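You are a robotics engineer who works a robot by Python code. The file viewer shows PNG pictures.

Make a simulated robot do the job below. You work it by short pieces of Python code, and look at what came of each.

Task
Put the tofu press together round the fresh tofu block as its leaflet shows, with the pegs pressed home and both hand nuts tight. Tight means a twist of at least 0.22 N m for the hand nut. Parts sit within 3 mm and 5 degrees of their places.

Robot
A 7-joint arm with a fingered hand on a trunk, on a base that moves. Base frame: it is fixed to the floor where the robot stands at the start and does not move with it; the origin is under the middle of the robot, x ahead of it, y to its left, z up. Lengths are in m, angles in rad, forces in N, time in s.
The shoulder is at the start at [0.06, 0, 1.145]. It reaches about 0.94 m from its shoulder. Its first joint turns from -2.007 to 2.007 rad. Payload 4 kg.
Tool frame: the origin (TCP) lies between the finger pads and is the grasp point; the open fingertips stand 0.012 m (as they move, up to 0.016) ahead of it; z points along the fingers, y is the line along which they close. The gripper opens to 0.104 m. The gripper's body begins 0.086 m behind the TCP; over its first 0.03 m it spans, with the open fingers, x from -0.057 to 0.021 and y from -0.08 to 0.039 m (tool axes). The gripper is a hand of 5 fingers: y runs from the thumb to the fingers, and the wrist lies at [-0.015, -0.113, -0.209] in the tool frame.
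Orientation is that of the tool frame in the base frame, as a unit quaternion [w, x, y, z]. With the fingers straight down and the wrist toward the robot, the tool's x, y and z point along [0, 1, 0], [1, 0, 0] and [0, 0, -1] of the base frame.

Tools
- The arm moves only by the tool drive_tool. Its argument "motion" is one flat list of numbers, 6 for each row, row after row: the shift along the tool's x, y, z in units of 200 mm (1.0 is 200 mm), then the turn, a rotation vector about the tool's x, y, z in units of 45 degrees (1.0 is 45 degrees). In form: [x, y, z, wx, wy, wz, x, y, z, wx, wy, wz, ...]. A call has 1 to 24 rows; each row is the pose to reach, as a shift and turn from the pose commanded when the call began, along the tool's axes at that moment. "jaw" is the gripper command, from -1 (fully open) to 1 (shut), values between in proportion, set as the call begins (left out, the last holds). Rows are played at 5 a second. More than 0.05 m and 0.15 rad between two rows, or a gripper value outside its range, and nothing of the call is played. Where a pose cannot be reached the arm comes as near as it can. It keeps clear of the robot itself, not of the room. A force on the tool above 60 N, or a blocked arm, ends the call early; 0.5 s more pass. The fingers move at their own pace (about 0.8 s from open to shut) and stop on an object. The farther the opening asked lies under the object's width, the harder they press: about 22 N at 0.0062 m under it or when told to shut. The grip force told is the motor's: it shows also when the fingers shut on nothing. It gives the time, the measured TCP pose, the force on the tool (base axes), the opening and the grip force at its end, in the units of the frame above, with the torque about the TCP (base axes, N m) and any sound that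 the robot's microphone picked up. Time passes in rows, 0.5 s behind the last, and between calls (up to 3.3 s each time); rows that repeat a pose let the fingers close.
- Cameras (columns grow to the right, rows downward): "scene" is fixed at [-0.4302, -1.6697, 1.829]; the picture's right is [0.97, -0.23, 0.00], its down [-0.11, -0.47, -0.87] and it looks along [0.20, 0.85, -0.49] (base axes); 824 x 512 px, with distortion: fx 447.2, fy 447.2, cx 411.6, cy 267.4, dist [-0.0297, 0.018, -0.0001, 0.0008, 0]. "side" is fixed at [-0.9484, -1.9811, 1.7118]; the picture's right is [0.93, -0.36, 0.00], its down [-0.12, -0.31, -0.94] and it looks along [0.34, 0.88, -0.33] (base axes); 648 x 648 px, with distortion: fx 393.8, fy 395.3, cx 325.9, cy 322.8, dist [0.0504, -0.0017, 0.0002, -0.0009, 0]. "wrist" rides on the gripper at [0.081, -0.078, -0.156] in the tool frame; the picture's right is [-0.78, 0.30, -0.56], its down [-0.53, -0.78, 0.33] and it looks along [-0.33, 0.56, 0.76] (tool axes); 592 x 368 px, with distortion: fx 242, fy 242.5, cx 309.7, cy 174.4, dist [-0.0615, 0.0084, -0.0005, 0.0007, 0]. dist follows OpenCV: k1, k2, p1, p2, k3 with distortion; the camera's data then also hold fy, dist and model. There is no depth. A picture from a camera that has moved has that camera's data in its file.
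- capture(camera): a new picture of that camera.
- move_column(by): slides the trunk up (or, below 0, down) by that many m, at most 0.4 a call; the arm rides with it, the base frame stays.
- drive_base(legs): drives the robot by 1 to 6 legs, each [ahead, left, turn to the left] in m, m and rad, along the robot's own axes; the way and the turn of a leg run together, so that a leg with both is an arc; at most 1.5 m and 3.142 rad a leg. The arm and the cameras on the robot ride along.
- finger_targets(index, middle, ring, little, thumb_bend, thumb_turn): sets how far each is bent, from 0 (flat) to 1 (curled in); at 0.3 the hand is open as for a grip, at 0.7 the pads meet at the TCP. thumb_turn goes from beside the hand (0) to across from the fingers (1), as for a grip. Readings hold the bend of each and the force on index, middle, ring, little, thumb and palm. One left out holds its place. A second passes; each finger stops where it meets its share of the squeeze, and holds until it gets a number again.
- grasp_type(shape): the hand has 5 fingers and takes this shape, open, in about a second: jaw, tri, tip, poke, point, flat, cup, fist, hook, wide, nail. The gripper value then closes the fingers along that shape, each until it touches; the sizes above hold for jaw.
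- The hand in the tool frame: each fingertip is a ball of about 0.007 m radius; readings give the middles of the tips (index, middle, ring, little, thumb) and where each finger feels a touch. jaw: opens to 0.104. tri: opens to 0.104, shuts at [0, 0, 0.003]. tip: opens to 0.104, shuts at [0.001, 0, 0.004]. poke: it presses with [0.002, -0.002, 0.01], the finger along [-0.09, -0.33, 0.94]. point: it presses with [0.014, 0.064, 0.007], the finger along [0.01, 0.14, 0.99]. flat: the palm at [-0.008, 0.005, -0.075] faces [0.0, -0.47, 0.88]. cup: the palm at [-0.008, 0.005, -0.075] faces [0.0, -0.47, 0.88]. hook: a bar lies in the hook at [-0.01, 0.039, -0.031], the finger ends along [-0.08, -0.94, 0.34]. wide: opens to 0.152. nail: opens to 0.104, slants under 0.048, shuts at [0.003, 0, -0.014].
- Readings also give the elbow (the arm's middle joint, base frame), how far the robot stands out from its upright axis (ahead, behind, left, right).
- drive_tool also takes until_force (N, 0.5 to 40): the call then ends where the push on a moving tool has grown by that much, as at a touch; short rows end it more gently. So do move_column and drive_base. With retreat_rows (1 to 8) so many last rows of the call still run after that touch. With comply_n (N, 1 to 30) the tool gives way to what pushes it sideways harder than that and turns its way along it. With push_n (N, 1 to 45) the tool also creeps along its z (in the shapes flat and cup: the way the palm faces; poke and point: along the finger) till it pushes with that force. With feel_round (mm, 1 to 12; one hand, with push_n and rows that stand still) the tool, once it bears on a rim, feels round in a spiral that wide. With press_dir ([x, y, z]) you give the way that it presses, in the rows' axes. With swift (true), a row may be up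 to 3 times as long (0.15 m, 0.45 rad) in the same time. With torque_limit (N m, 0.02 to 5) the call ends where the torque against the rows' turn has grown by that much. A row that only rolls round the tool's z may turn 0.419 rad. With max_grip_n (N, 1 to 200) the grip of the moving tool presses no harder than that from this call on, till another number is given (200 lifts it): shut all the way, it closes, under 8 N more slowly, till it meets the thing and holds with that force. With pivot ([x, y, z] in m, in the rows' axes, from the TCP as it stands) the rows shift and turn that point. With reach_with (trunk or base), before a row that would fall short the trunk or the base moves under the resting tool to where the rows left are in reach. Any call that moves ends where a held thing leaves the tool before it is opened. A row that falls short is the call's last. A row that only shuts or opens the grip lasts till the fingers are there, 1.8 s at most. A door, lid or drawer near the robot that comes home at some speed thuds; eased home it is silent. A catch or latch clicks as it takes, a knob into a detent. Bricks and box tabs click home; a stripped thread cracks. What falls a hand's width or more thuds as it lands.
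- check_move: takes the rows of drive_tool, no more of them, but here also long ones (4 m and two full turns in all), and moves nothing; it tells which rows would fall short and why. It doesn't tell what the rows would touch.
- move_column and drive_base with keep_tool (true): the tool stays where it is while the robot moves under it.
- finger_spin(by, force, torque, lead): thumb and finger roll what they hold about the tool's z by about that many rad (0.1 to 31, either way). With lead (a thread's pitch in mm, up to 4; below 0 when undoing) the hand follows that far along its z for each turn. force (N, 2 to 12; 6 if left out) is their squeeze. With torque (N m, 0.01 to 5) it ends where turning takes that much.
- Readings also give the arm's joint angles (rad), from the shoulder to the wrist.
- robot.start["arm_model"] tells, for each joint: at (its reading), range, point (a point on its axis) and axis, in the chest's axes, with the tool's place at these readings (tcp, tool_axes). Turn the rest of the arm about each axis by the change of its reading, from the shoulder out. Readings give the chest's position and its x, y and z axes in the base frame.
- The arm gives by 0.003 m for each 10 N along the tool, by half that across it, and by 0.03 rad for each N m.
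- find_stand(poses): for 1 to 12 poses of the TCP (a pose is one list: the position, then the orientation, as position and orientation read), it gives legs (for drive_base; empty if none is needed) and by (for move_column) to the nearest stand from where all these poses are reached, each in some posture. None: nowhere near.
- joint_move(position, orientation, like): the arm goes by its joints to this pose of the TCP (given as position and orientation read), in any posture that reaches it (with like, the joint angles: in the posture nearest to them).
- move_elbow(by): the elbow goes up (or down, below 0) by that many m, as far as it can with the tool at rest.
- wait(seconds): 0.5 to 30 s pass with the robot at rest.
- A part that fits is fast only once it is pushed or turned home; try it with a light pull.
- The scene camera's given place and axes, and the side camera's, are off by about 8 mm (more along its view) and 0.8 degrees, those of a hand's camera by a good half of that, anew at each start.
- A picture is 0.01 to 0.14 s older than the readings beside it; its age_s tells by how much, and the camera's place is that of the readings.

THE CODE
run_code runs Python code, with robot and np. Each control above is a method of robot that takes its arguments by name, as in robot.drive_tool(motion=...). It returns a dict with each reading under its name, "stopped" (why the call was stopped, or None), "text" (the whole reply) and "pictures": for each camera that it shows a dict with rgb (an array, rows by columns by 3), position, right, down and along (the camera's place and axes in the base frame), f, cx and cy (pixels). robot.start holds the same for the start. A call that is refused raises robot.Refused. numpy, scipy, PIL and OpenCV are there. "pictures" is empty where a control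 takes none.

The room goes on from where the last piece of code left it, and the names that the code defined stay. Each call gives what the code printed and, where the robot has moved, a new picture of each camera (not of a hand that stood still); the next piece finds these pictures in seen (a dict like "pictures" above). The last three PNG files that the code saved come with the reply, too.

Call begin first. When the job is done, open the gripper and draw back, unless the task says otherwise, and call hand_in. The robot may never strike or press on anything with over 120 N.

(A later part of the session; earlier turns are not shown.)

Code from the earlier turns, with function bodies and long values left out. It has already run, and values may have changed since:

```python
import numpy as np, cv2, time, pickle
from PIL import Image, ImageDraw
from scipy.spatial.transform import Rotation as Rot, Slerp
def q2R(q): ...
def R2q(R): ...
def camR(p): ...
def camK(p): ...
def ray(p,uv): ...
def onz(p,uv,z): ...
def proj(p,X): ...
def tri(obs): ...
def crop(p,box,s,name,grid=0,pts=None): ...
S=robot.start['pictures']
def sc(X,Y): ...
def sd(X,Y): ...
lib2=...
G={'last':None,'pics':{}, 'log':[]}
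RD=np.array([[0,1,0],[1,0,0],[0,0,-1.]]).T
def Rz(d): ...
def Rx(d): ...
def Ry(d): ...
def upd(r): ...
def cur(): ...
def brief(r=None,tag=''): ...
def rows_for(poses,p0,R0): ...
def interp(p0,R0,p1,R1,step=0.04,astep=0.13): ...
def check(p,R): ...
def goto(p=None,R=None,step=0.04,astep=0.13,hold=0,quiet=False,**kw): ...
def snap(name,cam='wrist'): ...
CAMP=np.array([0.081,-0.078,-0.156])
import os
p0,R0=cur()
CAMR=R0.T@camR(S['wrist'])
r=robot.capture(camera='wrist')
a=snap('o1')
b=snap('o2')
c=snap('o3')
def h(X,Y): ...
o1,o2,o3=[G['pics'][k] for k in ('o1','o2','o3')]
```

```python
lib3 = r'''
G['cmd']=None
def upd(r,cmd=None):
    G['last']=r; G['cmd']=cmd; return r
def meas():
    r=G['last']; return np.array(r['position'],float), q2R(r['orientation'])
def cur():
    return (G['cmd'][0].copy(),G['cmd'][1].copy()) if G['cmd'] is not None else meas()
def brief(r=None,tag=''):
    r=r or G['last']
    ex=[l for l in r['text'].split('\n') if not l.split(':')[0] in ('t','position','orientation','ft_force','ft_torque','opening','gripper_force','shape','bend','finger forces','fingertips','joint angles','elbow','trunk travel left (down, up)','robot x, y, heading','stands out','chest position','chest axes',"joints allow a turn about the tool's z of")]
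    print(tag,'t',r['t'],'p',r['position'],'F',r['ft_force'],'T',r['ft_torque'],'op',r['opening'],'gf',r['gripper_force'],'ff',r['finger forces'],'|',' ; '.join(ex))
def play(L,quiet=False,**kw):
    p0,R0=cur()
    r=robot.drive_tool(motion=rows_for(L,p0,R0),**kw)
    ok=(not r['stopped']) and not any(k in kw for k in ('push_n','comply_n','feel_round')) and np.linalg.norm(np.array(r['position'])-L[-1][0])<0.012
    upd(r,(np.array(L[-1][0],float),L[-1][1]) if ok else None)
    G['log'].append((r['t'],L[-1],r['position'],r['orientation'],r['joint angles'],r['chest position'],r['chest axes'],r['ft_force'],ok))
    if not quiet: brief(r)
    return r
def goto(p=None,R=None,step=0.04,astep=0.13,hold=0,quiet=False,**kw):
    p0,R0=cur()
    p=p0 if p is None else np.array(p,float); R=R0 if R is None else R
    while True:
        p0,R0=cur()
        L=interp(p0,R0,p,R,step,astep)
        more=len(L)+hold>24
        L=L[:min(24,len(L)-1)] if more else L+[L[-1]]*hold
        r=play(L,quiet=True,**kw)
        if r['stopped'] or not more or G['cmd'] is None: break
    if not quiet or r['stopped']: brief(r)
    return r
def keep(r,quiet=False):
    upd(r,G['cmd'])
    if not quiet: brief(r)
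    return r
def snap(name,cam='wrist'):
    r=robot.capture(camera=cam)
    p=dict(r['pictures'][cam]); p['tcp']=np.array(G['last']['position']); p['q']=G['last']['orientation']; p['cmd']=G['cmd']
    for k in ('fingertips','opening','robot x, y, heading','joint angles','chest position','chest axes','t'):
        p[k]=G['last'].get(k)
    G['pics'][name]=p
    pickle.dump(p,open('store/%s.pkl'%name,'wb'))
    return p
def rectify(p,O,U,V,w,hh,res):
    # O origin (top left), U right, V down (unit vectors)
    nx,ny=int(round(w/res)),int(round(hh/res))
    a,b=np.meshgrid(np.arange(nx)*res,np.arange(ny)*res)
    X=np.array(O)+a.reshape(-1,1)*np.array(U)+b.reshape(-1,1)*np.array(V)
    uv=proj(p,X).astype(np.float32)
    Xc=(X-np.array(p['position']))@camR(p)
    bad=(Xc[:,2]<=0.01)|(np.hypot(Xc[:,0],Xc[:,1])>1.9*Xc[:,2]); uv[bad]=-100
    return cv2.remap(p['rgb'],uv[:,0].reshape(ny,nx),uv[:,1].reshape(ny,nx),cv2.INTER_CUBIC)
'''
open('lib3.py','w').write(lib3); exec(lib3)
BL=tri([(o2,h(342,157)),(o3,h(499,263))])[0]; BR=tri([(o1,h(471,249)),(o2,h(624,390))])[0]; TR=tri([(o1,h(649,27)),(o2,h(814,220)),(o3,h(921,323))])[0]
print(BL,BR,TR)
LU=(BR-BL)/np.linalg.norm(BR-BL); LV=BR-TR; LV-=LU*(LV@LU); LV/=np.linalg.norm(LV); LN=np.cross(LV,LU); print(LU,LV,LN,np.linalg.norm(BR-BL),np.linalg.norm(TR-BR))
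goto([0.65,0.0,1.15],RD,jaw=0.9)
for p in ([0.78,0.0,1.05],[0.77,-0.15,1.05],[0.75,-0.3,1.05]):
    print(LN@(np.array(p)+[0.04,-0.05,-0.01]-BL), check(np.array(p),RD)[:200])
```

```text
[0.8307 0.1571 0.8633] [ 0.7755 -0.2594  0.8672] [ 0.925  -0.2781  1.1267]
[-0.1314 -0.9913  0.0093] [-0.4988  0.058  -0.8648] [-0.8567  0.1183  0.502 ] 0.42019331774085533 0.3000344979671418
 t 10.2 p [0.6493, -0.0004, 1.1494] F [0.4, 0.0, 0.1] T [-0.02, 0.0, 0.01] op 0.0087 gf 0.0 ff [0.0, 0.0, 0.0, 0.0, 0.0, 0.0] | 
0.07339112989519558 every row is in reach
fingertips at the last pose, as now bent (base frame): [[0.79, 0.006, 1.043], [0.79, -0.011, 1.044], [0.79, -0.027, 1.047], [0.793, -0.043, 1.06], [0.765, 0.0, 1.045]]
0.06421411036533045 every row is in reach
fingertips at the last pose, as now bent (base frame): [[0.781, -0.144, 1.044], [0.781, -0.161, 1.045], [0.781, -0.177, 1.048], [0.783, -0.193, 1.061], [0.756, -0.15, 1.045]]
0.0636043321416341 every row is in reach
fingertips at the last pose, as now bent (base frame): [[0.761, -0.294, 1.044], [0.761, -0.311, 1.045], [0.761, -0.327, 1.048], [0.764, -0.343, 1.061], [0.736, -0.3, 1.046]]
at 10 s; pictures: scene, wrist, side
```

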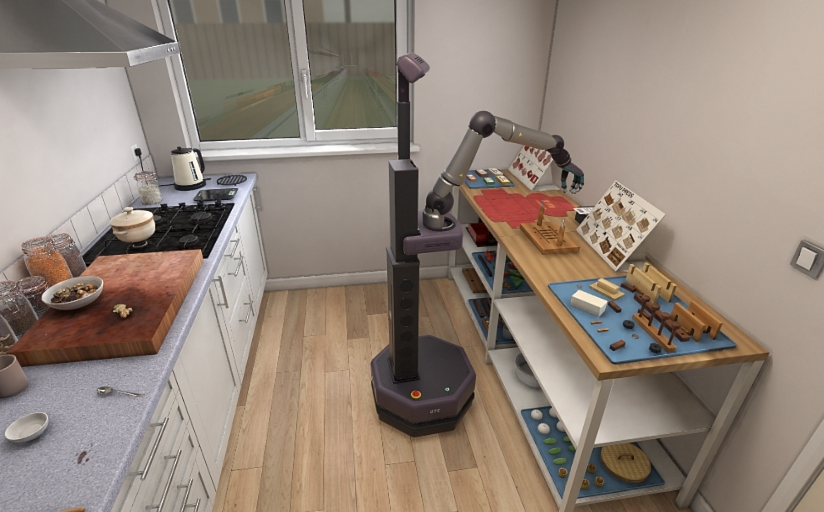

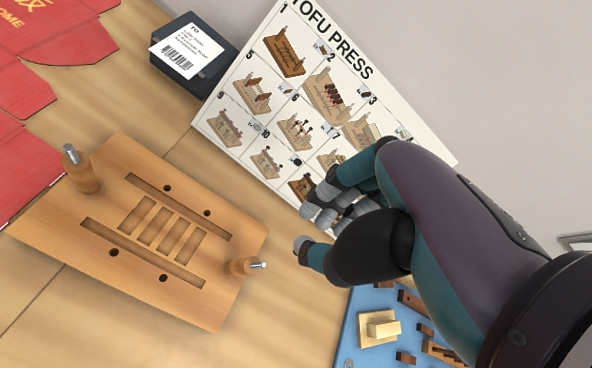

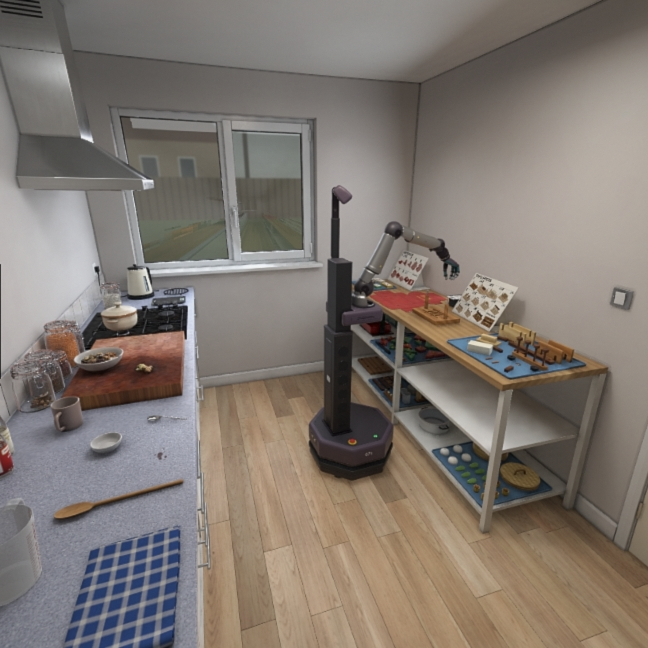

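```python
TL=BL-LV*0.30
for i,p in enumerate(([0.79,0.0,1.06],[0.78,-0.1,1.06],[0.77,-0.2,1.06],[0.76,-0.3,1.06])):
    goto(p,RD,until_force=8,step=0.03) if i==0 else goto(p,RD)
    snap('L%d'%i)
ims=[rectify(G['pics']['L%d'%i],TL,LU,LV,0.42,0.30,0.0003) for i in range(4)]
Image.fromarray(ims[0]).save('a.png');Image.fromarray(ims[2]).save('b.png');Image.fromarray(ims[3]).save('c.png')
```

```text
t 17.3 p [0.7899, 0.0016, 1.0592] F [0.3, -0.1, 0.4] T [-0.01, -0.02, 0.0] op 0.0048 gf 0.0 ff [0.0, 0.1, 0.0, 0.0, 0.0, 0.1] | 
 t 18.5 p [0.7814, -0.1003, 1.0606] F [0.1, -0.1, 0.0] T [0.01, 0.01, 0.01] op 0.0048 gf 0.2 ff [0.1, 0.0, 0.1, 0.0, 0.1, 0.1] | 
 t 19.7 p [0.7706, -0.2001, 1.0578] F [-0.8, -0.4, 0.4] T [0.03, 0.0, -0.02] op 0.0048 gf 0.0 ff [0.0, 0.0, 0.1, 0.1, 0.0, 0.1] | 
 t 21.9 p [0.7597, -0.3003, 1.0573] F [-0.3, 0.6, -0.1] T [-0.01, 0.02, -0.01] op 0.0048 gf 0.0 ff [0.1, 0.0, 0.1, 0.0, 0.1, 0.0] |
at 22 s; pictures: scene, wrist, side, a.png, b.png, c.png
```

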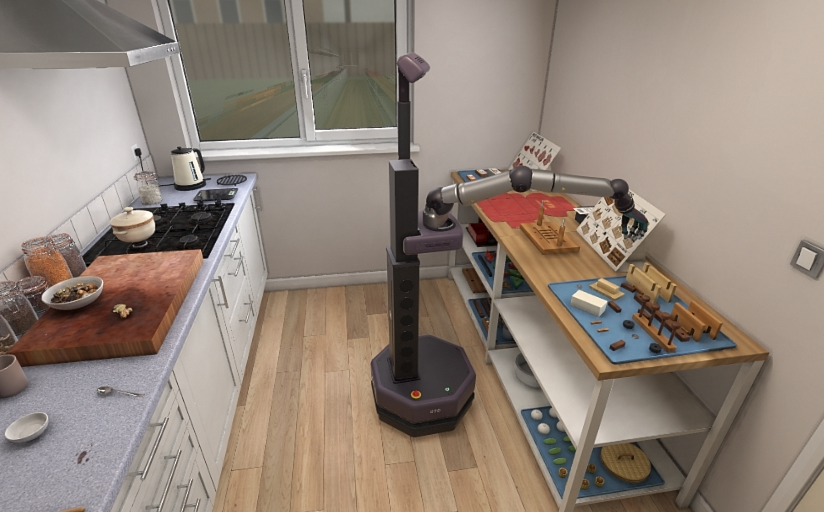

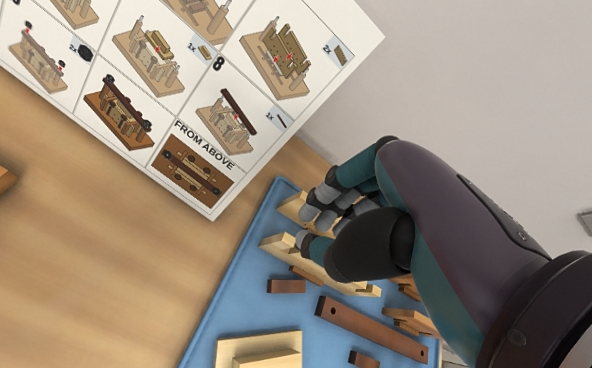

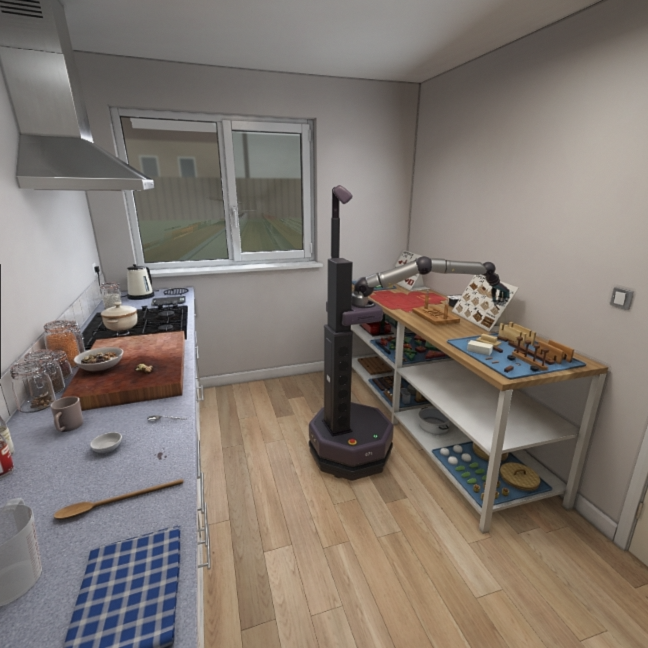

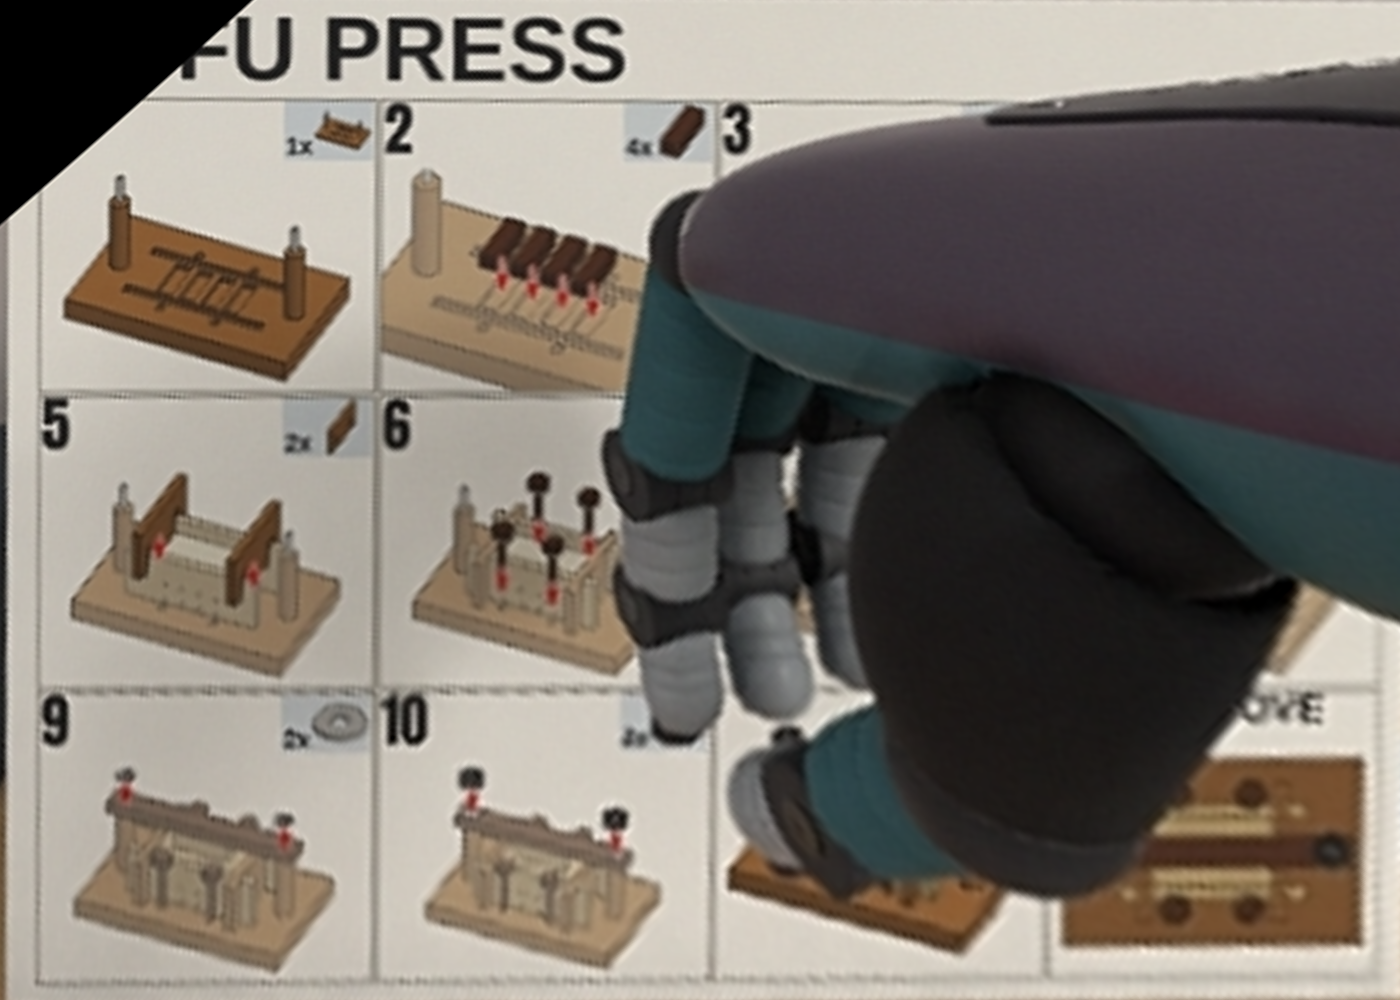

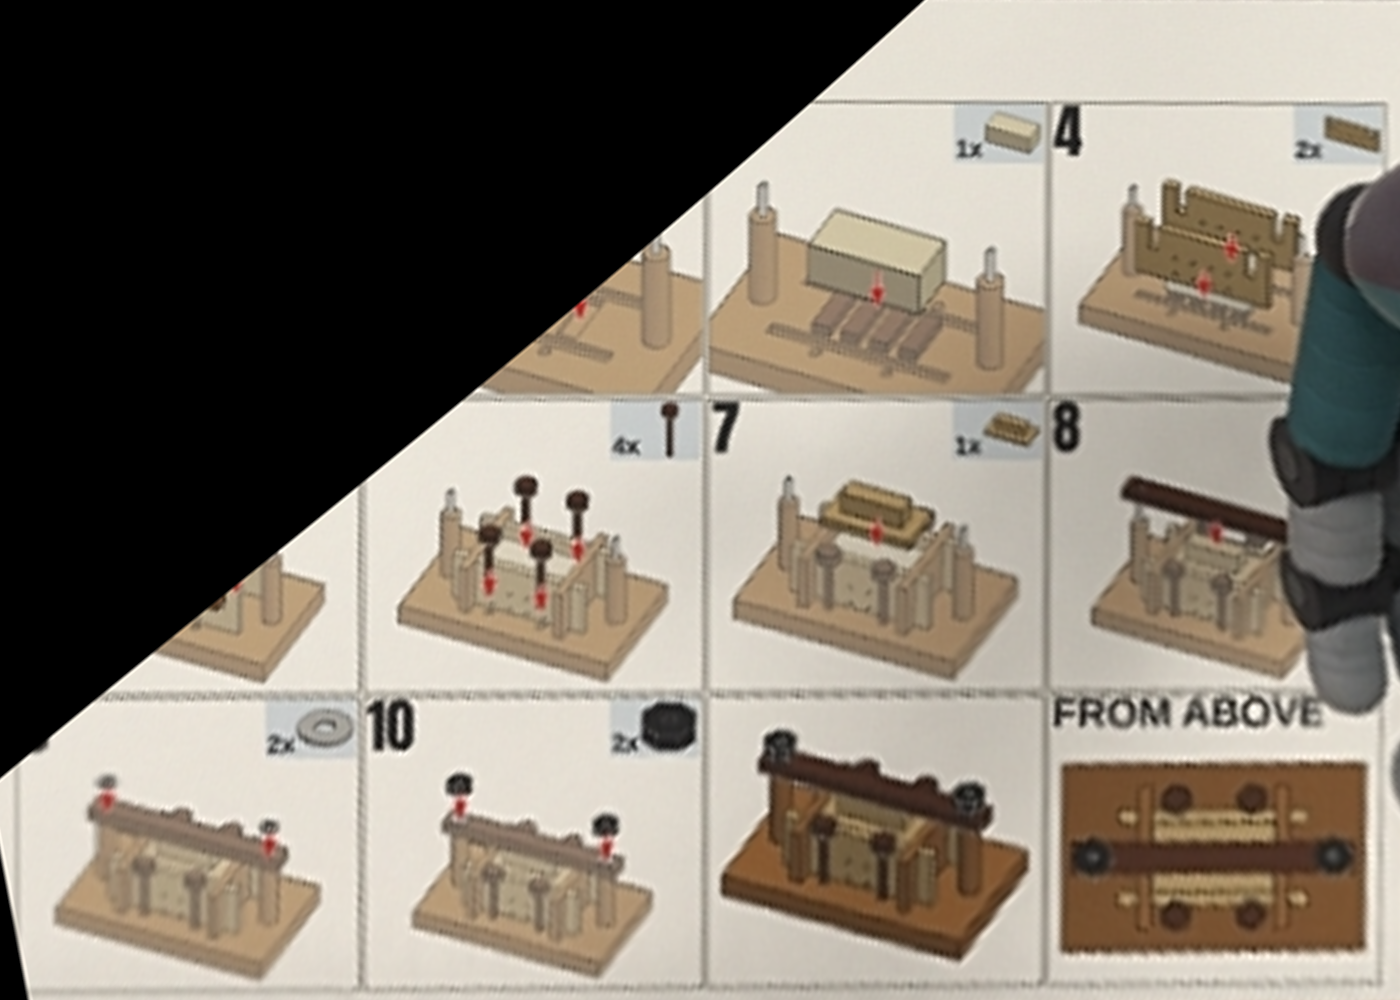

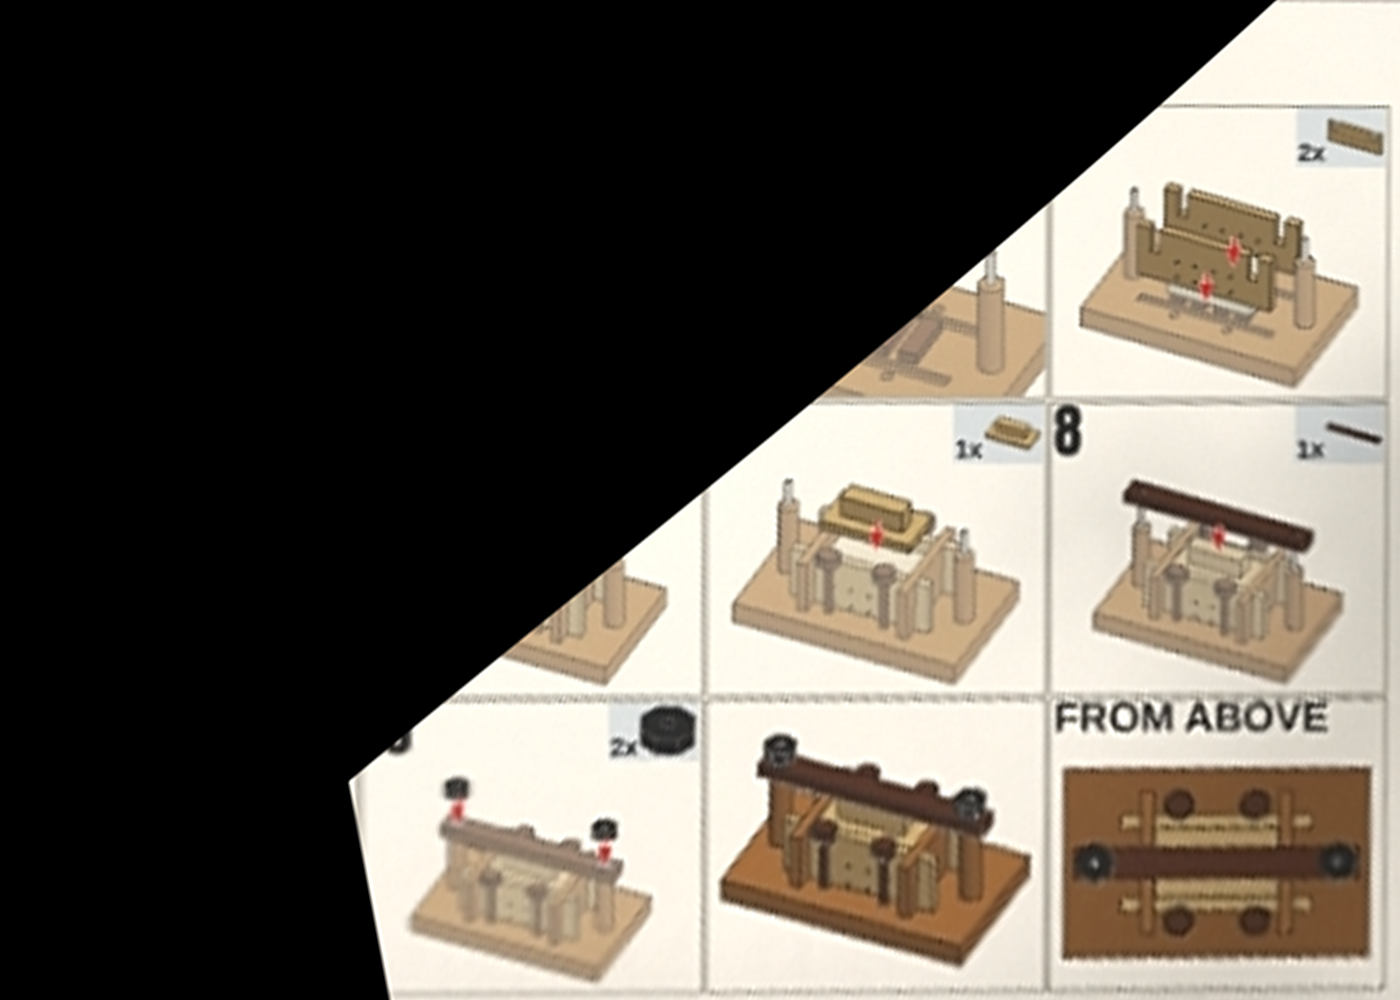

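```python
goto([0.62,-0.15,1.12],RD,quiet=True)
def view(name,cam,R,**kw):
    p=np.array(cam)-R@CAMP
    assert p[2]>1.06 and p[0]<0.76,p
    t=check(p,R)
    if not t.startswith('every row'): print(name,'skip',t[:150]); return
    goto(p,R,quiet=True,hold=2,**kw); snap(name); print(name,G['last']['position'],np.round(p,4),G['last']['joint angles'])
V=[('B0',[0.58,0.02,1.24],RD),('B1',[0.60,0.12,1.23],RD),('B2',[0.50,0.16,1.24],RD),
   ('B3',[0.52,0.06,1.25],Rz(40)@RD),('B4',[0.58,-0.02,1.25],Rz(80)@RD),('B5',[0.60,0.05,1.26],Rz(45)@Ry(20)@RD),
   ('B6',[0.62,0.10,1.27],Ry(25)@RD),('B7',[0.60,0.20,1.25],Rz(-40)@RD),('B8',[0.68,0.20,1.25],Rz(-80)@RD),
   ('B9',[0.62,0.12,1.30],Rz(-40)@Rx(20)@RD),('B10',[0.45,0.10,1.25],Ry(-15)@RD),('B11',[0.55,0.0,1.30],Rx(25)@RD),('B12',[0.55,0.22,1.25],Rx(-20)@RD)]
for n,c,R in V: view(n,c,R)
def sheet(names,name,cols=3,s=1.0):
    ims=[G['pics'][n]['rgb'] for n in names if n in G['pics']]
    while len(ims)%cols: ims.append(ims[0]*0)
    A=np.vstack([np.hstack(ims[i:i+cols]) for i in range(0,len(ims),cols)])
    Image.fromarray(A).resize((int(A.shape[1]*s),int(A.shape[0]*s)),Image.LANCZOS).save(name)
sheet([v[0] for v in V[:12]],'a.png',3,0.8)
```

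```text
B0 [0.6565, -0.0603, 1.0834] [ 0.658 -0.061  1.084] [0.508, 0.567, 0.504, 1.515, -0.361, 0.487, 0.103]
B1 [0.6776, 0.0365, 1.072] [0.678 0.039 1.074] [0.194, 0.593, 0.346, 1.463, -0.459, 0.496, 0.368]
B2 [0.5785, 0.079, 1.0825] [0.578 0.079 1.084] [0.075, 0.333, 0.278, 1.808, -0.492, 0.405, 0.552]
B3 [0.6306, 0.0477, 1.092] [0.6318 0.0481 1.094 ] [0.686, 0.71, 0.948, 1.478, -0.241, 0.674, -0.574]
B4 [0.6727, 0.0431, 1.0918] [0.6733 0.0427 1.094 ] [0.534, 1.075, 1.096, 0.913, -0.297, 1.295, -1.244]
B5 [0.6726, 0.0073, 1.0855] [0.6714 0.0068 1.0867] [0.401, 0.915, 0.801, 0.963, -0.449, 1.211, -0.588]
B6 [0.6233, 0.0191, 1.0931] [0.6248 0.019  1.0957] [0.318, 0.7, 0.56, 1.201, -0.41, 1.127, 0.234]
B7 [0.6076, 0.0895, 1.0911] [0.6077 0.0878 1.094 ] [-0.161, 0.478, 0.216, 1.562, -0.846, 0.927, 1.499]
B8 [0.6128, 0.1094, 1.0916] [0.6138 0.1091 1.094 ] [-0.325, 0.709, 0.127, 1.182, -0.712, 1.477, 1.981]
B9 [0.6636, 0.0514, 1.1253] [0.6651 0.0524 1.1257] [0.058, 0.438, 0.241, 1.573, -0.716, 0.562, 1.445]
B10 [0.5644, 0.0197, 1.1172] [0.5657 0.019  1.1195] [0.304, 0.157, 0.339, 2.033, -0.89, 0.072, 0.862]
B11 [0.6283, -0.0089, 1.1229] [ 0.628  -0.0075  1.1244] [0.983, 0.717, 1.122, 1.583, -0.325, 0.553, 0.171]
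B12 [0.6274, 0.0917, 1.1288] [0.628  0.0905 1.1311] [0.063, 0.492, 0.531, 1.51, -1.023, 0.883, 0.789]
at 49 s; pictures: scene, wrist, side, a.png
```

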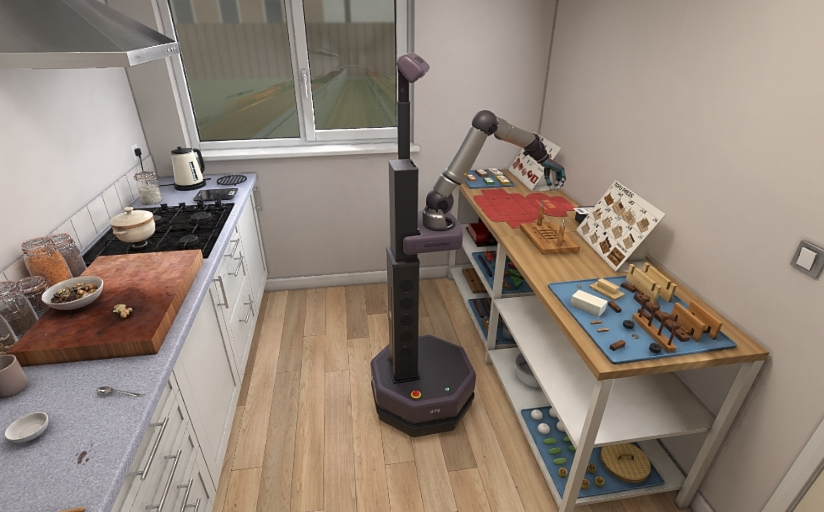

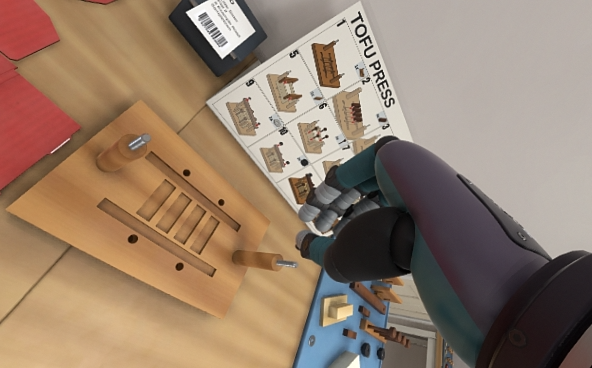

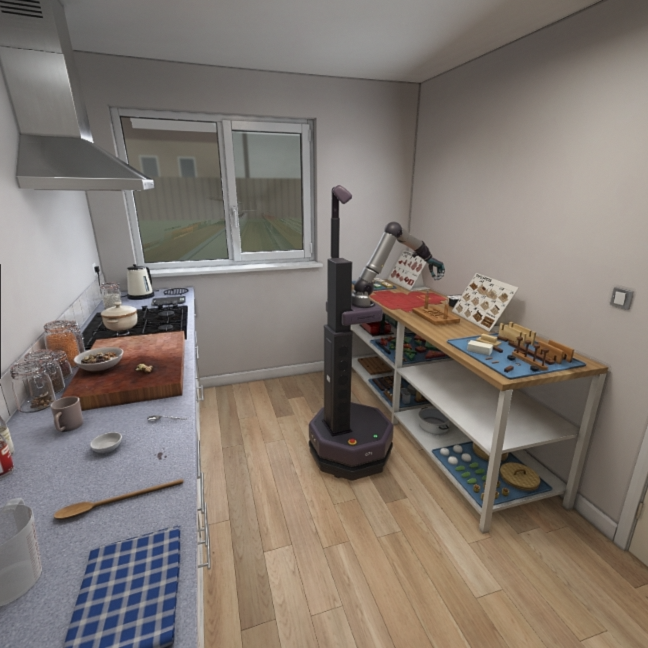

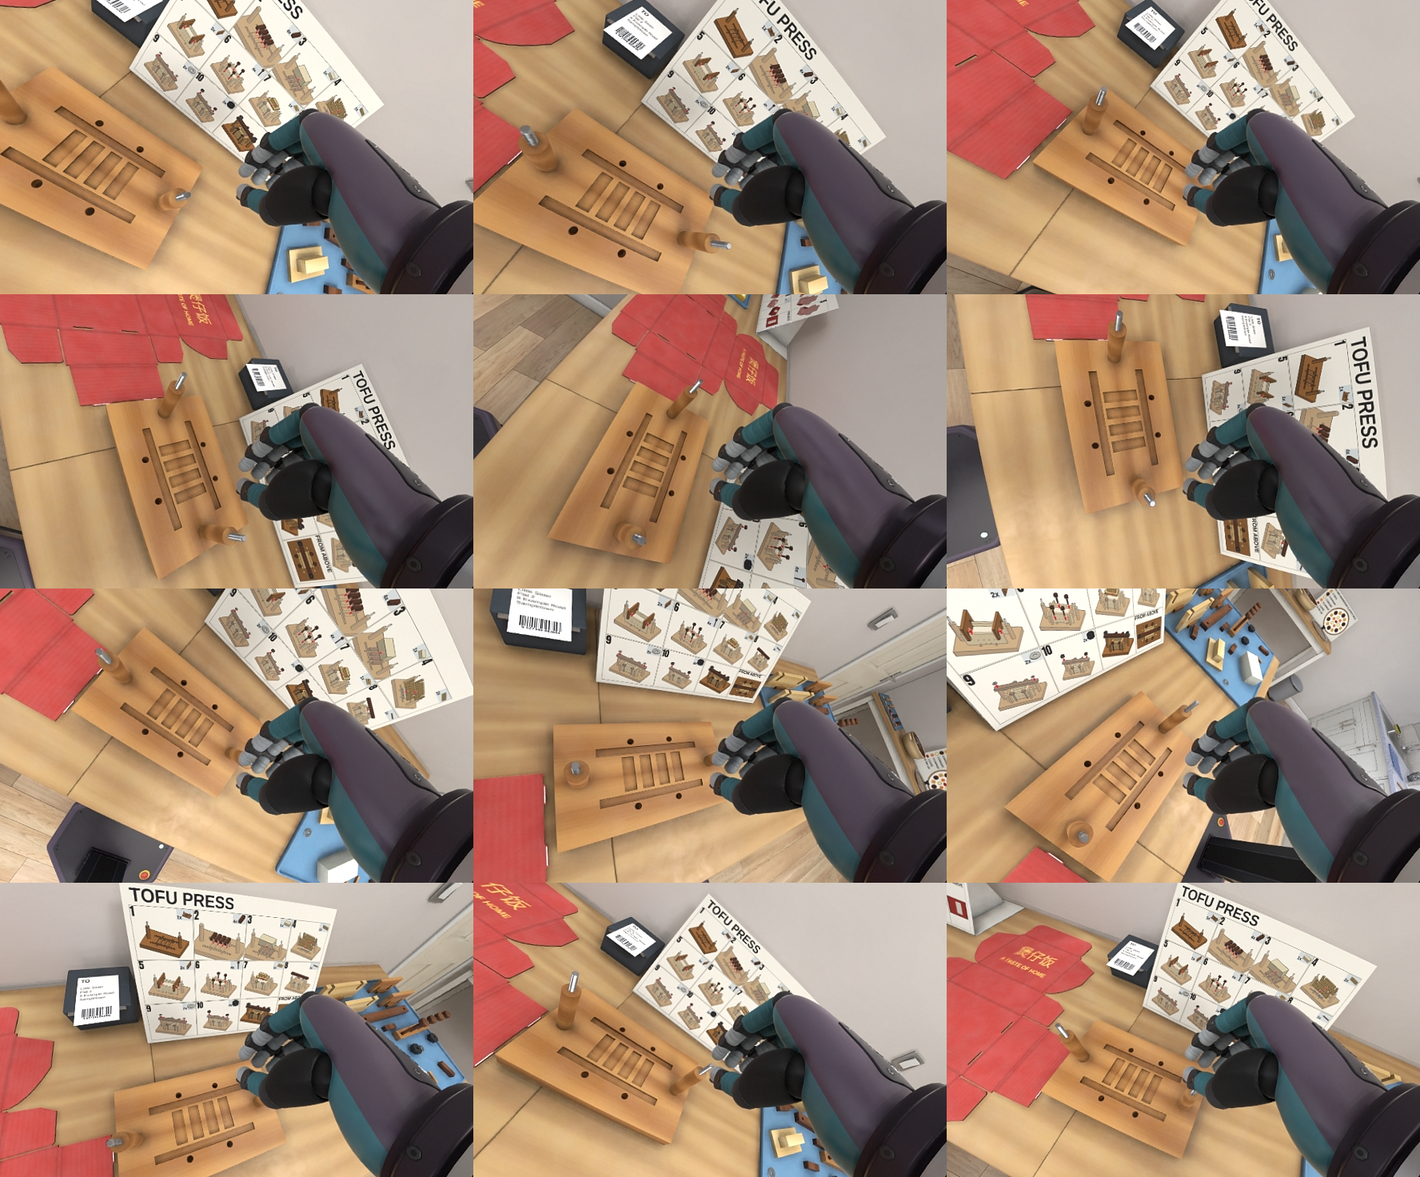

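```python
lib4=r'''
from scipy.optimize import least_squares
from scipy.sparse import lil_matrix
HANDPOLY=np.array([[288,238],[298,195],[330,150],[385,130],[420,138],[470,170],[560,245],[592,240],[592,368],[465,368],[430,320],[405,282],[335,292],[295,268]],np.int32)
def handmask(poly=HANDPOLY):
    m=np.full((368,592),255,np.uint8); cv2.fillPoly(m,[poly],0); m[:2]=0;m[-2:]=0;m[:,:2]=0;m[:,-2:]=0; return m
def rectg(p,O,U,V,w,hh,res,mask):
    g=cv2.cvtColor(p['rgb'],cv2.COLOR_RGB2GRAY).astype(np.float32)
    q=dict(p); q['rgb']=g; A=rectify(q,O,U,V,w,hh,res)
    q['rgb']=mask; M=rectify(q,O,U,V,w,hh,res)>250
    return A,M
def subpix(C):
    _,mx,_,(x,y)=cv2.minMaxLoc(C)
    if x==0 or y==0 or x==C.shape[1]-1 or y==C.shape[0]-1: return None
    P=C[y-1:y+2,x-1:x+2].astype(float)
    gx=(P[1,2]-P[1,0])/2; gy=(P[2,1]-P[0,1])/2
    H=np.array([[P[1,2]-2*P[1,1]+P[1,0],(P[2,2]-P[2,0]-P[0,2]+P[0,0])/4],[0,P[2,1]-2*P[1,1]+P[0,1]]]);H[1,0]=H[0,1]
    if np.linalg.det(H)<=0: return None
    d=-np.linalg.solve(H,[gx,gy])
    if np.abs(d).max()>1: return None
    return x+d[0],y+d[1],mx
def track_plane(pics,refs,O,U,V,w,hh,res=0.0005,hp=18,hs=16,nmax=80,thr=0.82,mask=None,mind=20):
    mask=handmask() if mask is None else mask
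    Rr={n:rectg(p,O,U,V,w,hh,res,mask) for n,p in pics.items()}
    Rr={n:(cv2.GaussianBlur(A,(0,0),1.2),M) for n,(A,M) in Rr.items()}
    out=[];used=[]
    for ref in refs:
        A,M=Rr[ref]; Me=cv2.erode(M.astype(np.uint8),np.ones((2*hp+3,2*hp+3),np.uint8),borderValue=0)
        for u in used: cv2.circle(Me,u,mind,0,-1)
        c=cv2.goodFeaturesToTrack(A,nmax,0.02,mind,mask=Me,blockSize=15)
        if c is None: continue
        for x,y in c[:,0].astype(int):
            T=A[y-hp:y+hp+1,x-hp:x+hp+1]; obs={}
            for n,(B,MB) in Rr.items():
                x0,y0=max(0,x-hp-hs),max(0,y-hp-hs)
                W=B[y0:y+hp+hs+1,x0:x+hp+hs+1]
                s=subpix(cv2.matchTemplate(W,T,cv2.TM_CCOEFF_NORMED))
                if s is None or s[2]<thr: continue
                xx,yy=x0+s[0]+hp,y0+s[1]+hp
                if not MB[int(yy)-hp:int(yy)+hp+1,int(xx)-hp:int(xx)+hp+1].all(): continue
                obs[n]=proj(pics[n],np.array(O)+np.array(U)*xx*res+np.array(V)*yy*res)[0]
            if len(obs)>=4:
                out.append((np.array(O)+np.array(U)*x*res+np.array(V)*y*res,obs)); used.append((int(x),int(y)))
    return out
def setcam(p,c,Rc):
    q=dict(p); q['position']=np.array(c); q['right'],q['down'],q['along']=Rc[:,0],Rc[:,1],Rc[:,2]; return q
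'''
open('lib4.py','w').write(lib4); exec(lib4)
names=['B%d'%i for i in range(13)]+['L0','L1','L2','L3']
pics={n:G['pics'][n] for n in names}
# nominal mount from all pictures
rv=[];tt=[]
for n,p in pics.items():
    R=q2R(p['q']); rv.append(R.T@camR(p)); tt.append(R.T@(p['position']-p['tcp']))
CAMR0=Rot.from_matrix(np.array(rv)).mean().as_matrix(); print(np.mean(tt,0),np.std(tt,0),np.std([Rot.from_matrix(CAMR0.T@r).as_rotvec() for r in rv],0))
T1=track_plane(pics,['B9','B11','L1','L2'],TL,LU,LV,0.42,0.30,nmax=50)
T2=track_plane(pics,['B1','B6'],[0.74,0.26,0.8905],[0,-1,0],[-1,0,0],0.34,0.22,nmax=50,hp=14,mind=14)
T3=track_plane(pics,['B3','B10','B11'],[1.0,0.7,0.862],[0,-1,0],[-1,0,0],0.45,0.6,nmax=40,res=0.001,hp=12,hs=10,mind=14)
print(len(T1),len(T2),len(T3),[sum(n in o for _,o in T1+T2+T3) for n in names])
```

```text
[ 0.0798 -0.0783 -0.1548] [0.0011 0.0015 0.0008] [0.0011 0.0011 0.0014]
199 77 24 [181, 173, 188, 122, 46, 130, 187, 212, 154, 240, 208, 214, 173, 117, 129, 130, 80]
at 49 s; pictures: none, as the robot has not moved
```

```python
lib5=r'''
CAMP0=np.array([0.081,-0.078,-0.156])
def pose_prior(p):
    # tool pose from reading + camera's place
    R1=q2R(p['q']); R2=camR(p)@CAMR0.T
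    R=Rot.from_matrix(np.array([R1,R2])).mean().as_matrix()
    return (p['tcp']+np.array(p['position'])-R@CAMP0)/2, R
def projraw(Xc,p):
    x=Xc[:,0]/Xc[:,2]; y=Xc[:,1]/Xc[:,2]; k1,k2,p1,p2,k3=p['dist']
    r2=x*x+y*y; f=1+k1*r2+k2*r2*r2+k3*r2**3
    xd=x*f+2*p1*x*y+p2*(r2+2*x*x); yd=y*f+p1*(r2+2*y*y)+2*p2*x*y
    return np.c_[p['f']*xd+p['cx'],p.get('fy',p['f'])*yd+p['cy']]
def BA(pics,tracks,he0=None,fix_he=False,sp=0.0008,sr=0.0015,spx=0.25,nfev=40):
    names=list(pics); N=len(names); M=len(tracks)
    pr=[pose_prior(pics[n]) for n in names]
    P0=np.array([a for a,b in pr]); R0=np.array([b for a,b in pr])
    oi=[];oj=[];uv=[]
    for j,(X,obs) in enumerate(tracks):
        for n,u in obs.items():
            if n in pics: oi.append(names.index(n));oj.append(j);uv.append(u)
    oi=np.array(oi);oj=np.array(oj);uv=np.array(uv); X0=np.array([t[0] for t in tracks])
    he0=np.zeros(6) if he0 is None else he0
    p_=pics[names[0]]
    def unpack(x):
        he=he0+x[:6]; d=x[6:6+6*N].reshape(N,6); X=X0+x[6+6*N:].reshape(M,3)
        Rt=Rot.from_rotvec(d[:,3:]).as_matrix()@R0; Pt=P0+d[:,:3]
        Rc=Rt@(CAMR0@Rot.from_rotvec(he[3:]).as_matrix()); Pc=Pt+Rt@(CAMP0+he[:3])
        return he,d,X,Pt,Rt,Pc,Rc
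    def res(x):
        he,d,X,Pt,Rt,Pc,Rc=unpack(x)
        Xc=np.einsum('nij,ni->nj',Rc[oi],X[oj]-Pc[oi])
        e=(projraw(Xc,p_)-uv)/spx
        n=np.linalg.norm(e,axis=1,keepdims=True)+1e-9; e=e*np.sqrt(np.log1p(n*n/2)*2)/n
        w=1e5 if fix_he else 1
        return np.r_[e.ravel(),(d/np.array([sp]*3+[sr]*3)).ravel(),x[:3]/0.01*w,x[3:6]/0.02*w]
    nx=6+6*N+3*M; K=len(oi); J=lil_matrix((2*K+6*N+6,nx),dtype=int)
    for k in range(K):
        J[2*k:2*k+2,:6]=1; J[2*k:2*k+2,6+6*oi[k]:12+6*oi[k]]=1; J[2*k:2*k+2,6+6*N+3*oj[k]:9+6*N+3*oj[k]]=1
    for k in range(6*N): J[2*K+k,6+k]=1
    for k in range(6): J[2*K+6*N+k,k]=1
    from scipy.optimize._numdiff import approx_derivative, group_columns
    J=J.tocsr(); gr=group_columns(J); x=np.zeros(nx); lam=1e-4
    r=res(x)
    for it in range(nfev):
        A=approx_derivative(res,x,method='2-point',abs_step=1e-7,sparsity=(J,gr)); H=(A.T@A).toarray(); g=A.T@r
        for _ in range(8):
            dx=-np.linalg.solve(H+lam*np.diag(np.diag(H))*1e-3+1e-3*np.eye(nx),g); r2=res(x+dx)
            if r2@r2<r@r: lam/=5; break
            lam*=10
        else: break
        imp=r@r-r2@r2; x=x+dx; r=r2
        if imp<1e-2: break
    he,d,X,Pt,Rt,Pc,Rc=unpack(x)
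    Xc=np.einsum('nij,ni->nj',Rc[oi],X[oj]-Pc[oi]); e=np.linalg.norm(projraw(Xc,p_)-uv,axis=1)
    return dict(he=he,d=d,X=X,Pt=Pt,Rt=Rt,Pc=Pc,Rc=Rc,e=e,names=names,sd=np.sqrt(np.diag(np.linalg.inv(H+1e-3*np.eye(nx)))[:6]),it=it)
'''
open('lib5.py','w').write(lib5); exec(lib5)
t0=time.time(); ba=BA(pics,T1+T2+T3); print(time.time()-t0,ba['it'])
print('he',ba['he'],'sd',ba['sd'],'err med',np.median(ba['e']),np.percentile(ba['e'],90))
for i,n in enumerate(ba['names']):
    p=pics[n]
    print(n,'d',ba['d'][i]*1000,'true-cmd',(ba['Pt'][i]-p['cmd'][0])*1000,Rot.from_matrix(ba['Rt'][i]@p['cmd'][1].T).as_rotvec()*1000)
X=ba['X'];print(np.median(X[len(T1):len(T1)+len(T2),2]),np.median(X[len(T1)+len(T2):,2]))
```

```text
5.957014560699463 39
he [ 0.0033  0.0064  0.0015 -0.0064  0.0002  0.0035] sd [0.0004 0.0004 0.001  0.0009 0.0008 0.0012] err med 0.06695398620558418 0.3233365547121606
B0 d [ 0.5172  0.3884 -0.471  -0.0072 -0.0133  0.2119] true-cmd [-0.9135  0.341  -1.5334] [-2.6191 -0.821   0.3691]
B1 d [-0.0252  0.0718  0.9598  0.6063  0.5087 -0.1616] true-cmd [-0.4121 -2.7952 -1.2418] [-4.1363 -0.9122 -0.1009]
B2 d [ 0.0247  0.1101 -0.409   1.052   0.2906 -1.3778] true-cmd [ 0.4339 -0.83   -2.7495] [-4.2912 -3.3385 -0.7272]
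B3 d [-0.0093 -0.1389 -0.5968 -0.2697 -0.0583 -1.3592] true-cmd [-1.295  -1.3625 -3.066 ] [-2.1993  1.3917 -3.6701]
B4 d [-0.6973  0.2429 -0.4188 -0.8135 -0.5398 -0.1414] true-cmd [-1.1814 -0.3659 -3.5087] [-4.9794 -3.5337 -1.4047]
B5 d [ 0.044  -0.4542 -0.2564 -0.5827 -0.1206  0.6358] true-cmd [-0.1096 -0.5864 -2.0476] [-3.1123 -0.6518 -2.1874]
B6 d [ 0.3739 -0.0457  0.2476  0.3074  0.929  -1.0094] true-cmd [-0.9056 -0.7514 -2.8372] [-0.4123 -3.6149  1.6117]
B7 d [-0.5469 -0.2357  0.3457 -0.5183  0.8824  0.1469] true-cmd [-0.6353 -0.0206 -2.0129] [-0.9486 -3.3734  1.4405]
B8 d [ 0.5918  0.6336  0.6326 -0.6883  1.1146  1.3197] true-cmd [-0.3592 -0.5578 -2.5779] [-2.2422 -2.86   -1.3926]
B9 d [-0.275  -0.3514 -0.3281 -0.3212 -1.1769  0.301 ] true-cmd [-1.1236 -2.1704 -1.5378] [ 0.4193 -1.9495  1.6319]
B10 d [ 0.4356 -0.5743  0.5374 -0.1043  0.8176 -0.1011] true-cmd [-1.1979 -1.1393 -2.0725] [-3.7383 -5.9692  1.985 ]
B11 d [-0.2387  0.3549 -0.4222 -1.1294 -0.3037  0.6504] true-cmd [-0.5659 -0.8606 -2.7902] [-1.0289  1.6401 -1.0372]
B12 d [-0.2296  0.0547  0.1812  0.0882  0.3903  0.3028] true-cmd [-0.5599  0.6835 -2.8771] [-5.429  -4.4478  0.8189]
L0 d [-0.1536  0.3341 -0.1626  0.315   0.0708  0.4466] true-cmd [-0.379   1.4184 -2.0866] [-3.2409 -0.7355  0.7382]
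L1 d [ 0.0841 -0.0979  0.0672  0.4381 -1.3334 -0.5028] true-cmd [ 0.7858 -1.2472 -0.2812] [-1.3827 -2.0485  1.8635]
L2 d [-0.1915 -0.2293  0.0875  0.9631 -0.6612 -0.7188] true-cmd [-0.4416 -0.6854 -2.2582] [-1.0438 -1.2517  1.8448]
L3 d [ 0.3825  0.0214  0.029   0.4007 -0.8911  0.7424] true-cmd [-0.9301 -2.0457 -3.2153] [-1.8516 -1.2587  0.9588]
0.8913807853059565 0.8628226129407444
at 49 s; pictures: none, as the robot has not moved
```

```python
HE=ba['he'].copy()
CAMP=CAMP0+HE[:3]; CAMR=CAMR0@Rot.from_rotvec(HE[3:]).as_matrix()
C={n:setcam(pics[n],ba['Pc'][i],ba['Rc'][i]) for i,n in enumerate(ba['names'])}
def fixcam(p):
    P,R=pose_prior(p); q=setcam(p,P+R@CAMP,R@CAMR); q['P']=P; q['R']=R; return q
def mosaic(cams,O,U,V,w,hh,res,mask=None):
    mask=handmask() if mask is None else mask
    st=[]
    for p in cams:
        A=rectify(p,O,U,V,w,hh,res).astype(np.float32); q=dict(p); q['rgb']=mask; M=rectify(q,O,U,V,w,hh,res)>250
        A[~M]=np.nan; st.append(A)
    import warnings
    with warnings.catch_warnings():
        warnings.simplefilter('ignore'); return np.nan_to_num(np.nanmedian(np.array(st),0)).astype(np.uint8)
def ticks(A,res,u0,v0,du=1,dv=1,step=0.01,name=None,lines=None):
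    I=Image.fromarray(A); d=ImageDraw.Draw(I); W,H=I.size
    for (a0,da,n,ax) in ((u0,du,W,0),(v0,dv,H,1)):
        lo,hi=sorted([a0,a0+da*n*res])
        for k in range(int(np.ceil(lo/step)),int(np.floor(hi/step))+1):
            t=(k*step-a0)/da/res
            if ax==0: d.line([(t,0),(t,8)],fill=(255,255,0)); d.text((t+2,8),'%d'%round(k*step*1000),fill=(255,255,0))
            else: d.line([(0,t),(8,t)],fill=(255,255,0)); d.text((10,t-5),'%d'%round(k*step*1000),fill=(255,255,0))
    if lines:
        for L in lines:
            d.line([((a-u0)/du/res,(b-v0)/dv/res) for a,b in L],fill=(0,255,0))
    if name: I.save(name)
    return I
ZB=0.8914
A=mosaic([C['B%d'%i] for i in range(13)],[0.74,0.25,ZB],[0,-1,0],[-1,0,0],0.33,0.21,0.00025)
ticks(A,0.00025,0.25,0.74,-1,-1,name='a.png')
```

```text
at 49 s; pictures: a.png
```

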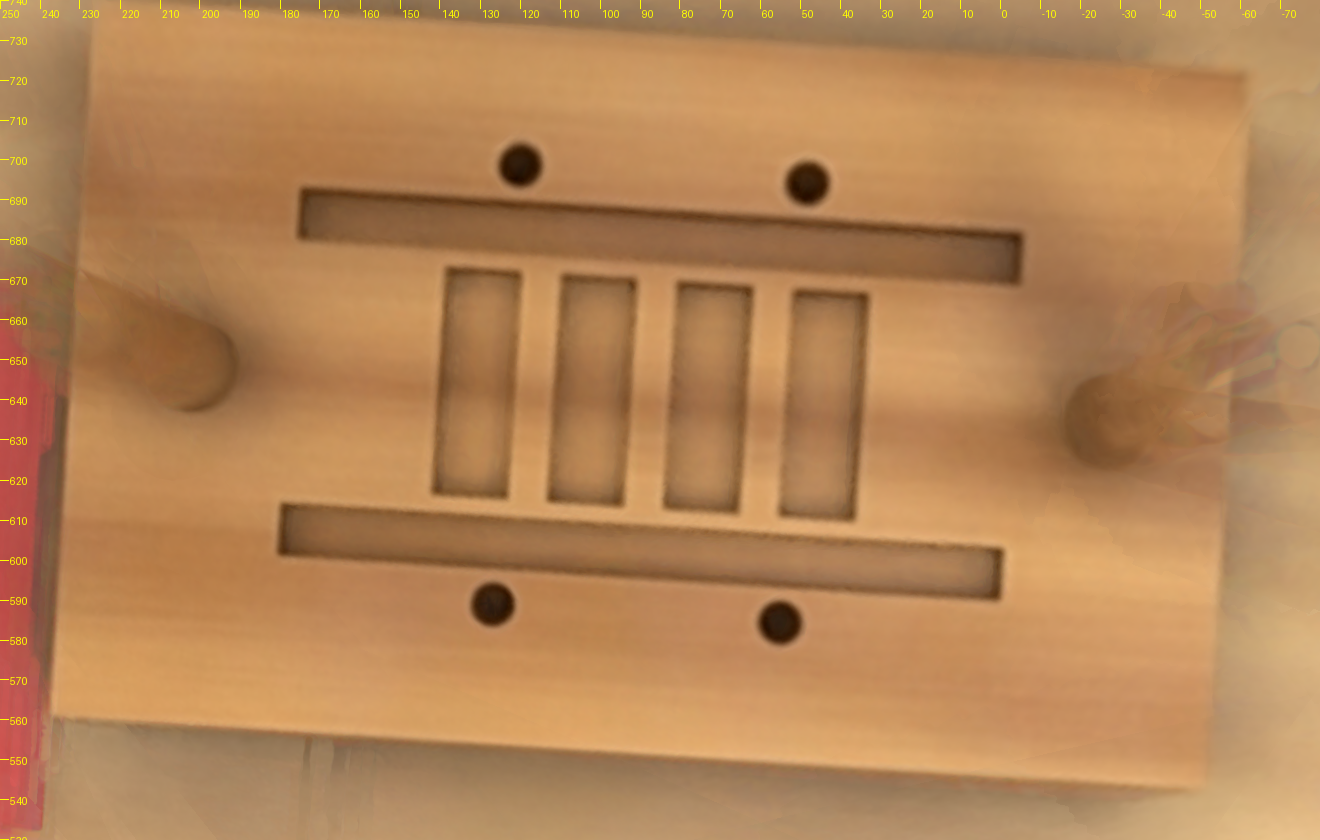

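```python
PC=np.array([0.6417,0.0875,ZB]); PY=-3.65
PA=Rz(PY)@[1,0,0]; PB=Rz(PY)@[0,1,0]
def pf(a,b,z=0): return PC+PA*a+PB*b+np.array([0,0,z])
goto([0.52,-0.05,1.15],RD,quiet=True)
r=upd(robot.drive_base(legs=[[0.04,-0.30,0]])); print(r['text'])
goto([0.60,-0.04,1.10],RD,hold=2); snap('D0')
goto([0.58,0.04,1.10],RD,hold=2); snap('D1')
def pressview(p,z=0,res=0.00025,w=0.33,hh=0.21):
    return rectify(p,pf(hh/2,w/2,z),-PB,-PA,w,hh,res)
REF=mosaic([C['B%d'%i] for i in range(13)],pf(0.105,0.165),-PB,-PA,0.33,0.21,0.00025)
def holes(A,res=0.00025):
    g=cv2.cvtColor(A,cv2.COLOR_RGB2GRAY).astype(float); out=[]
    for a,b in ((0.055,0.036),(0.055,-0.036),(-0.055,0.036),(-0.055,-0.036)):
        x,y=(0.165-b)/res,(0.105-a)/res
        for it in range(3):
            xi,yi=int(round(x)),int(round(y)); W=g[yi-30:yi+31,xi-30:xi+31]
            t=(np.percentile(W,10)+np.percentile(W,85))/2; m=(W<t).astype(np.uint8)
            n,lab=cv2.connectedComponents(m); m=lab==lab[30,30]
            yy,xx=np.nonzero(m); x,y=xi-30+xx.mean(),yi-30+yy.mean()
        out.append([(0.105-y*res)*1000,(0.165-x*res)*1000,2*np.sqrt(m.sum()/np.pi)*res*1000])
    return np.array(out)
print(holes(REF))
for n in ('D0','D1'): print(n,holes(pressview(fixcam(G['pics'][n]))))
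ticks(REF,0.00025,0.165,0.105,-1,-1,name='a.png')
```

```text
t: 52.7
position: [0.5581, -0.347, 1.1452]
orientation: [0.0, 0.707, 0.707, 0.0]
ft_force: [-0.8, -0.1, 0.5]
ft_torque: [-0.02, 0.02, 0.0]
opening: 0.0048
gripper_force: 0.0
shape: jaw
bend: [0.68, 0.68, 0.68, 0.68, 0.68, 1.0]
finger forces: [0.0, 0.0, 0.0, 0.0, 0.0, 0.1]
fingertips: [[0.0056, 0.0096, 0.0041], [-0.0108, 0.0099, 0.0038], [-0.0269, 0.0097, 0.0015], [-0.0432, 0.0121, -0.0115], [-0.0002, -0.0097, 0.003]]
joint angles: [0.962, 0.119, 0.834, 1.897, 0.017, 0.524, -0.173]
elbow: [0.1229, -0.3302, 1.4941]
trunk travel left (down, up): [-0.725, 0.265]
robot x, y, heading: [0.04, -0.3005, -0.004]
stands out: [0.569, 0.276, 0.276, 0.276]
chest position: [0.0403, -0.2985, 1.1444]
chest axes: [[1.0, 0.0, -0.0009], [0.0, 1.0, -0.0002], [0.0009, 0.0002, 1.0]]
 t 54.9 p [0.6016, -0.0402, 1.0999] F [0.2, 0.1, -0.2] T [-0.01, -0.01, -0.02] op 0.0048 gf 0.1 ff [0.1, 0.0, 0.1, 0.0, 0.0, 0.0] | mean force: [0.3, 0.78, -0.08]
 t 56.1 p [0.5811, 0.041, 1.0999] F [0.1, 0.3, -0.2] T [0.01, 0.03, 0.0] op 0.0048 gf 0.1 ff [0.0, 0.0, 0.0, 0.1, 0.1, 0.0] | mean force: [0.0, 0.31, 0.39]
[[ 54.7639  36.0711  10.6189]
 [ 54.8218 -35.8379  10.7973]
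 [-55.0837  35.9265  10.7493]
 [-55.1168 -35.9901  10.7085]]
D0 [[ 55.658   36.4745  10.8083]
 [ 55.7097 -35.4937  10.8451]
 [-54.3951  36.1342  10.8267]
 [-54.43   -35.8118  10.8707]]
D1 [[ 54.7245  36.4384  10.7825]
 [ 54.7814 -35.4995  10.5059]
 [-55.3586  36.1278  10.5701]
 [-55.3174 -35.7729  10.7122]]
at 56 s; pictures: scene, wrist, side, a.png
```

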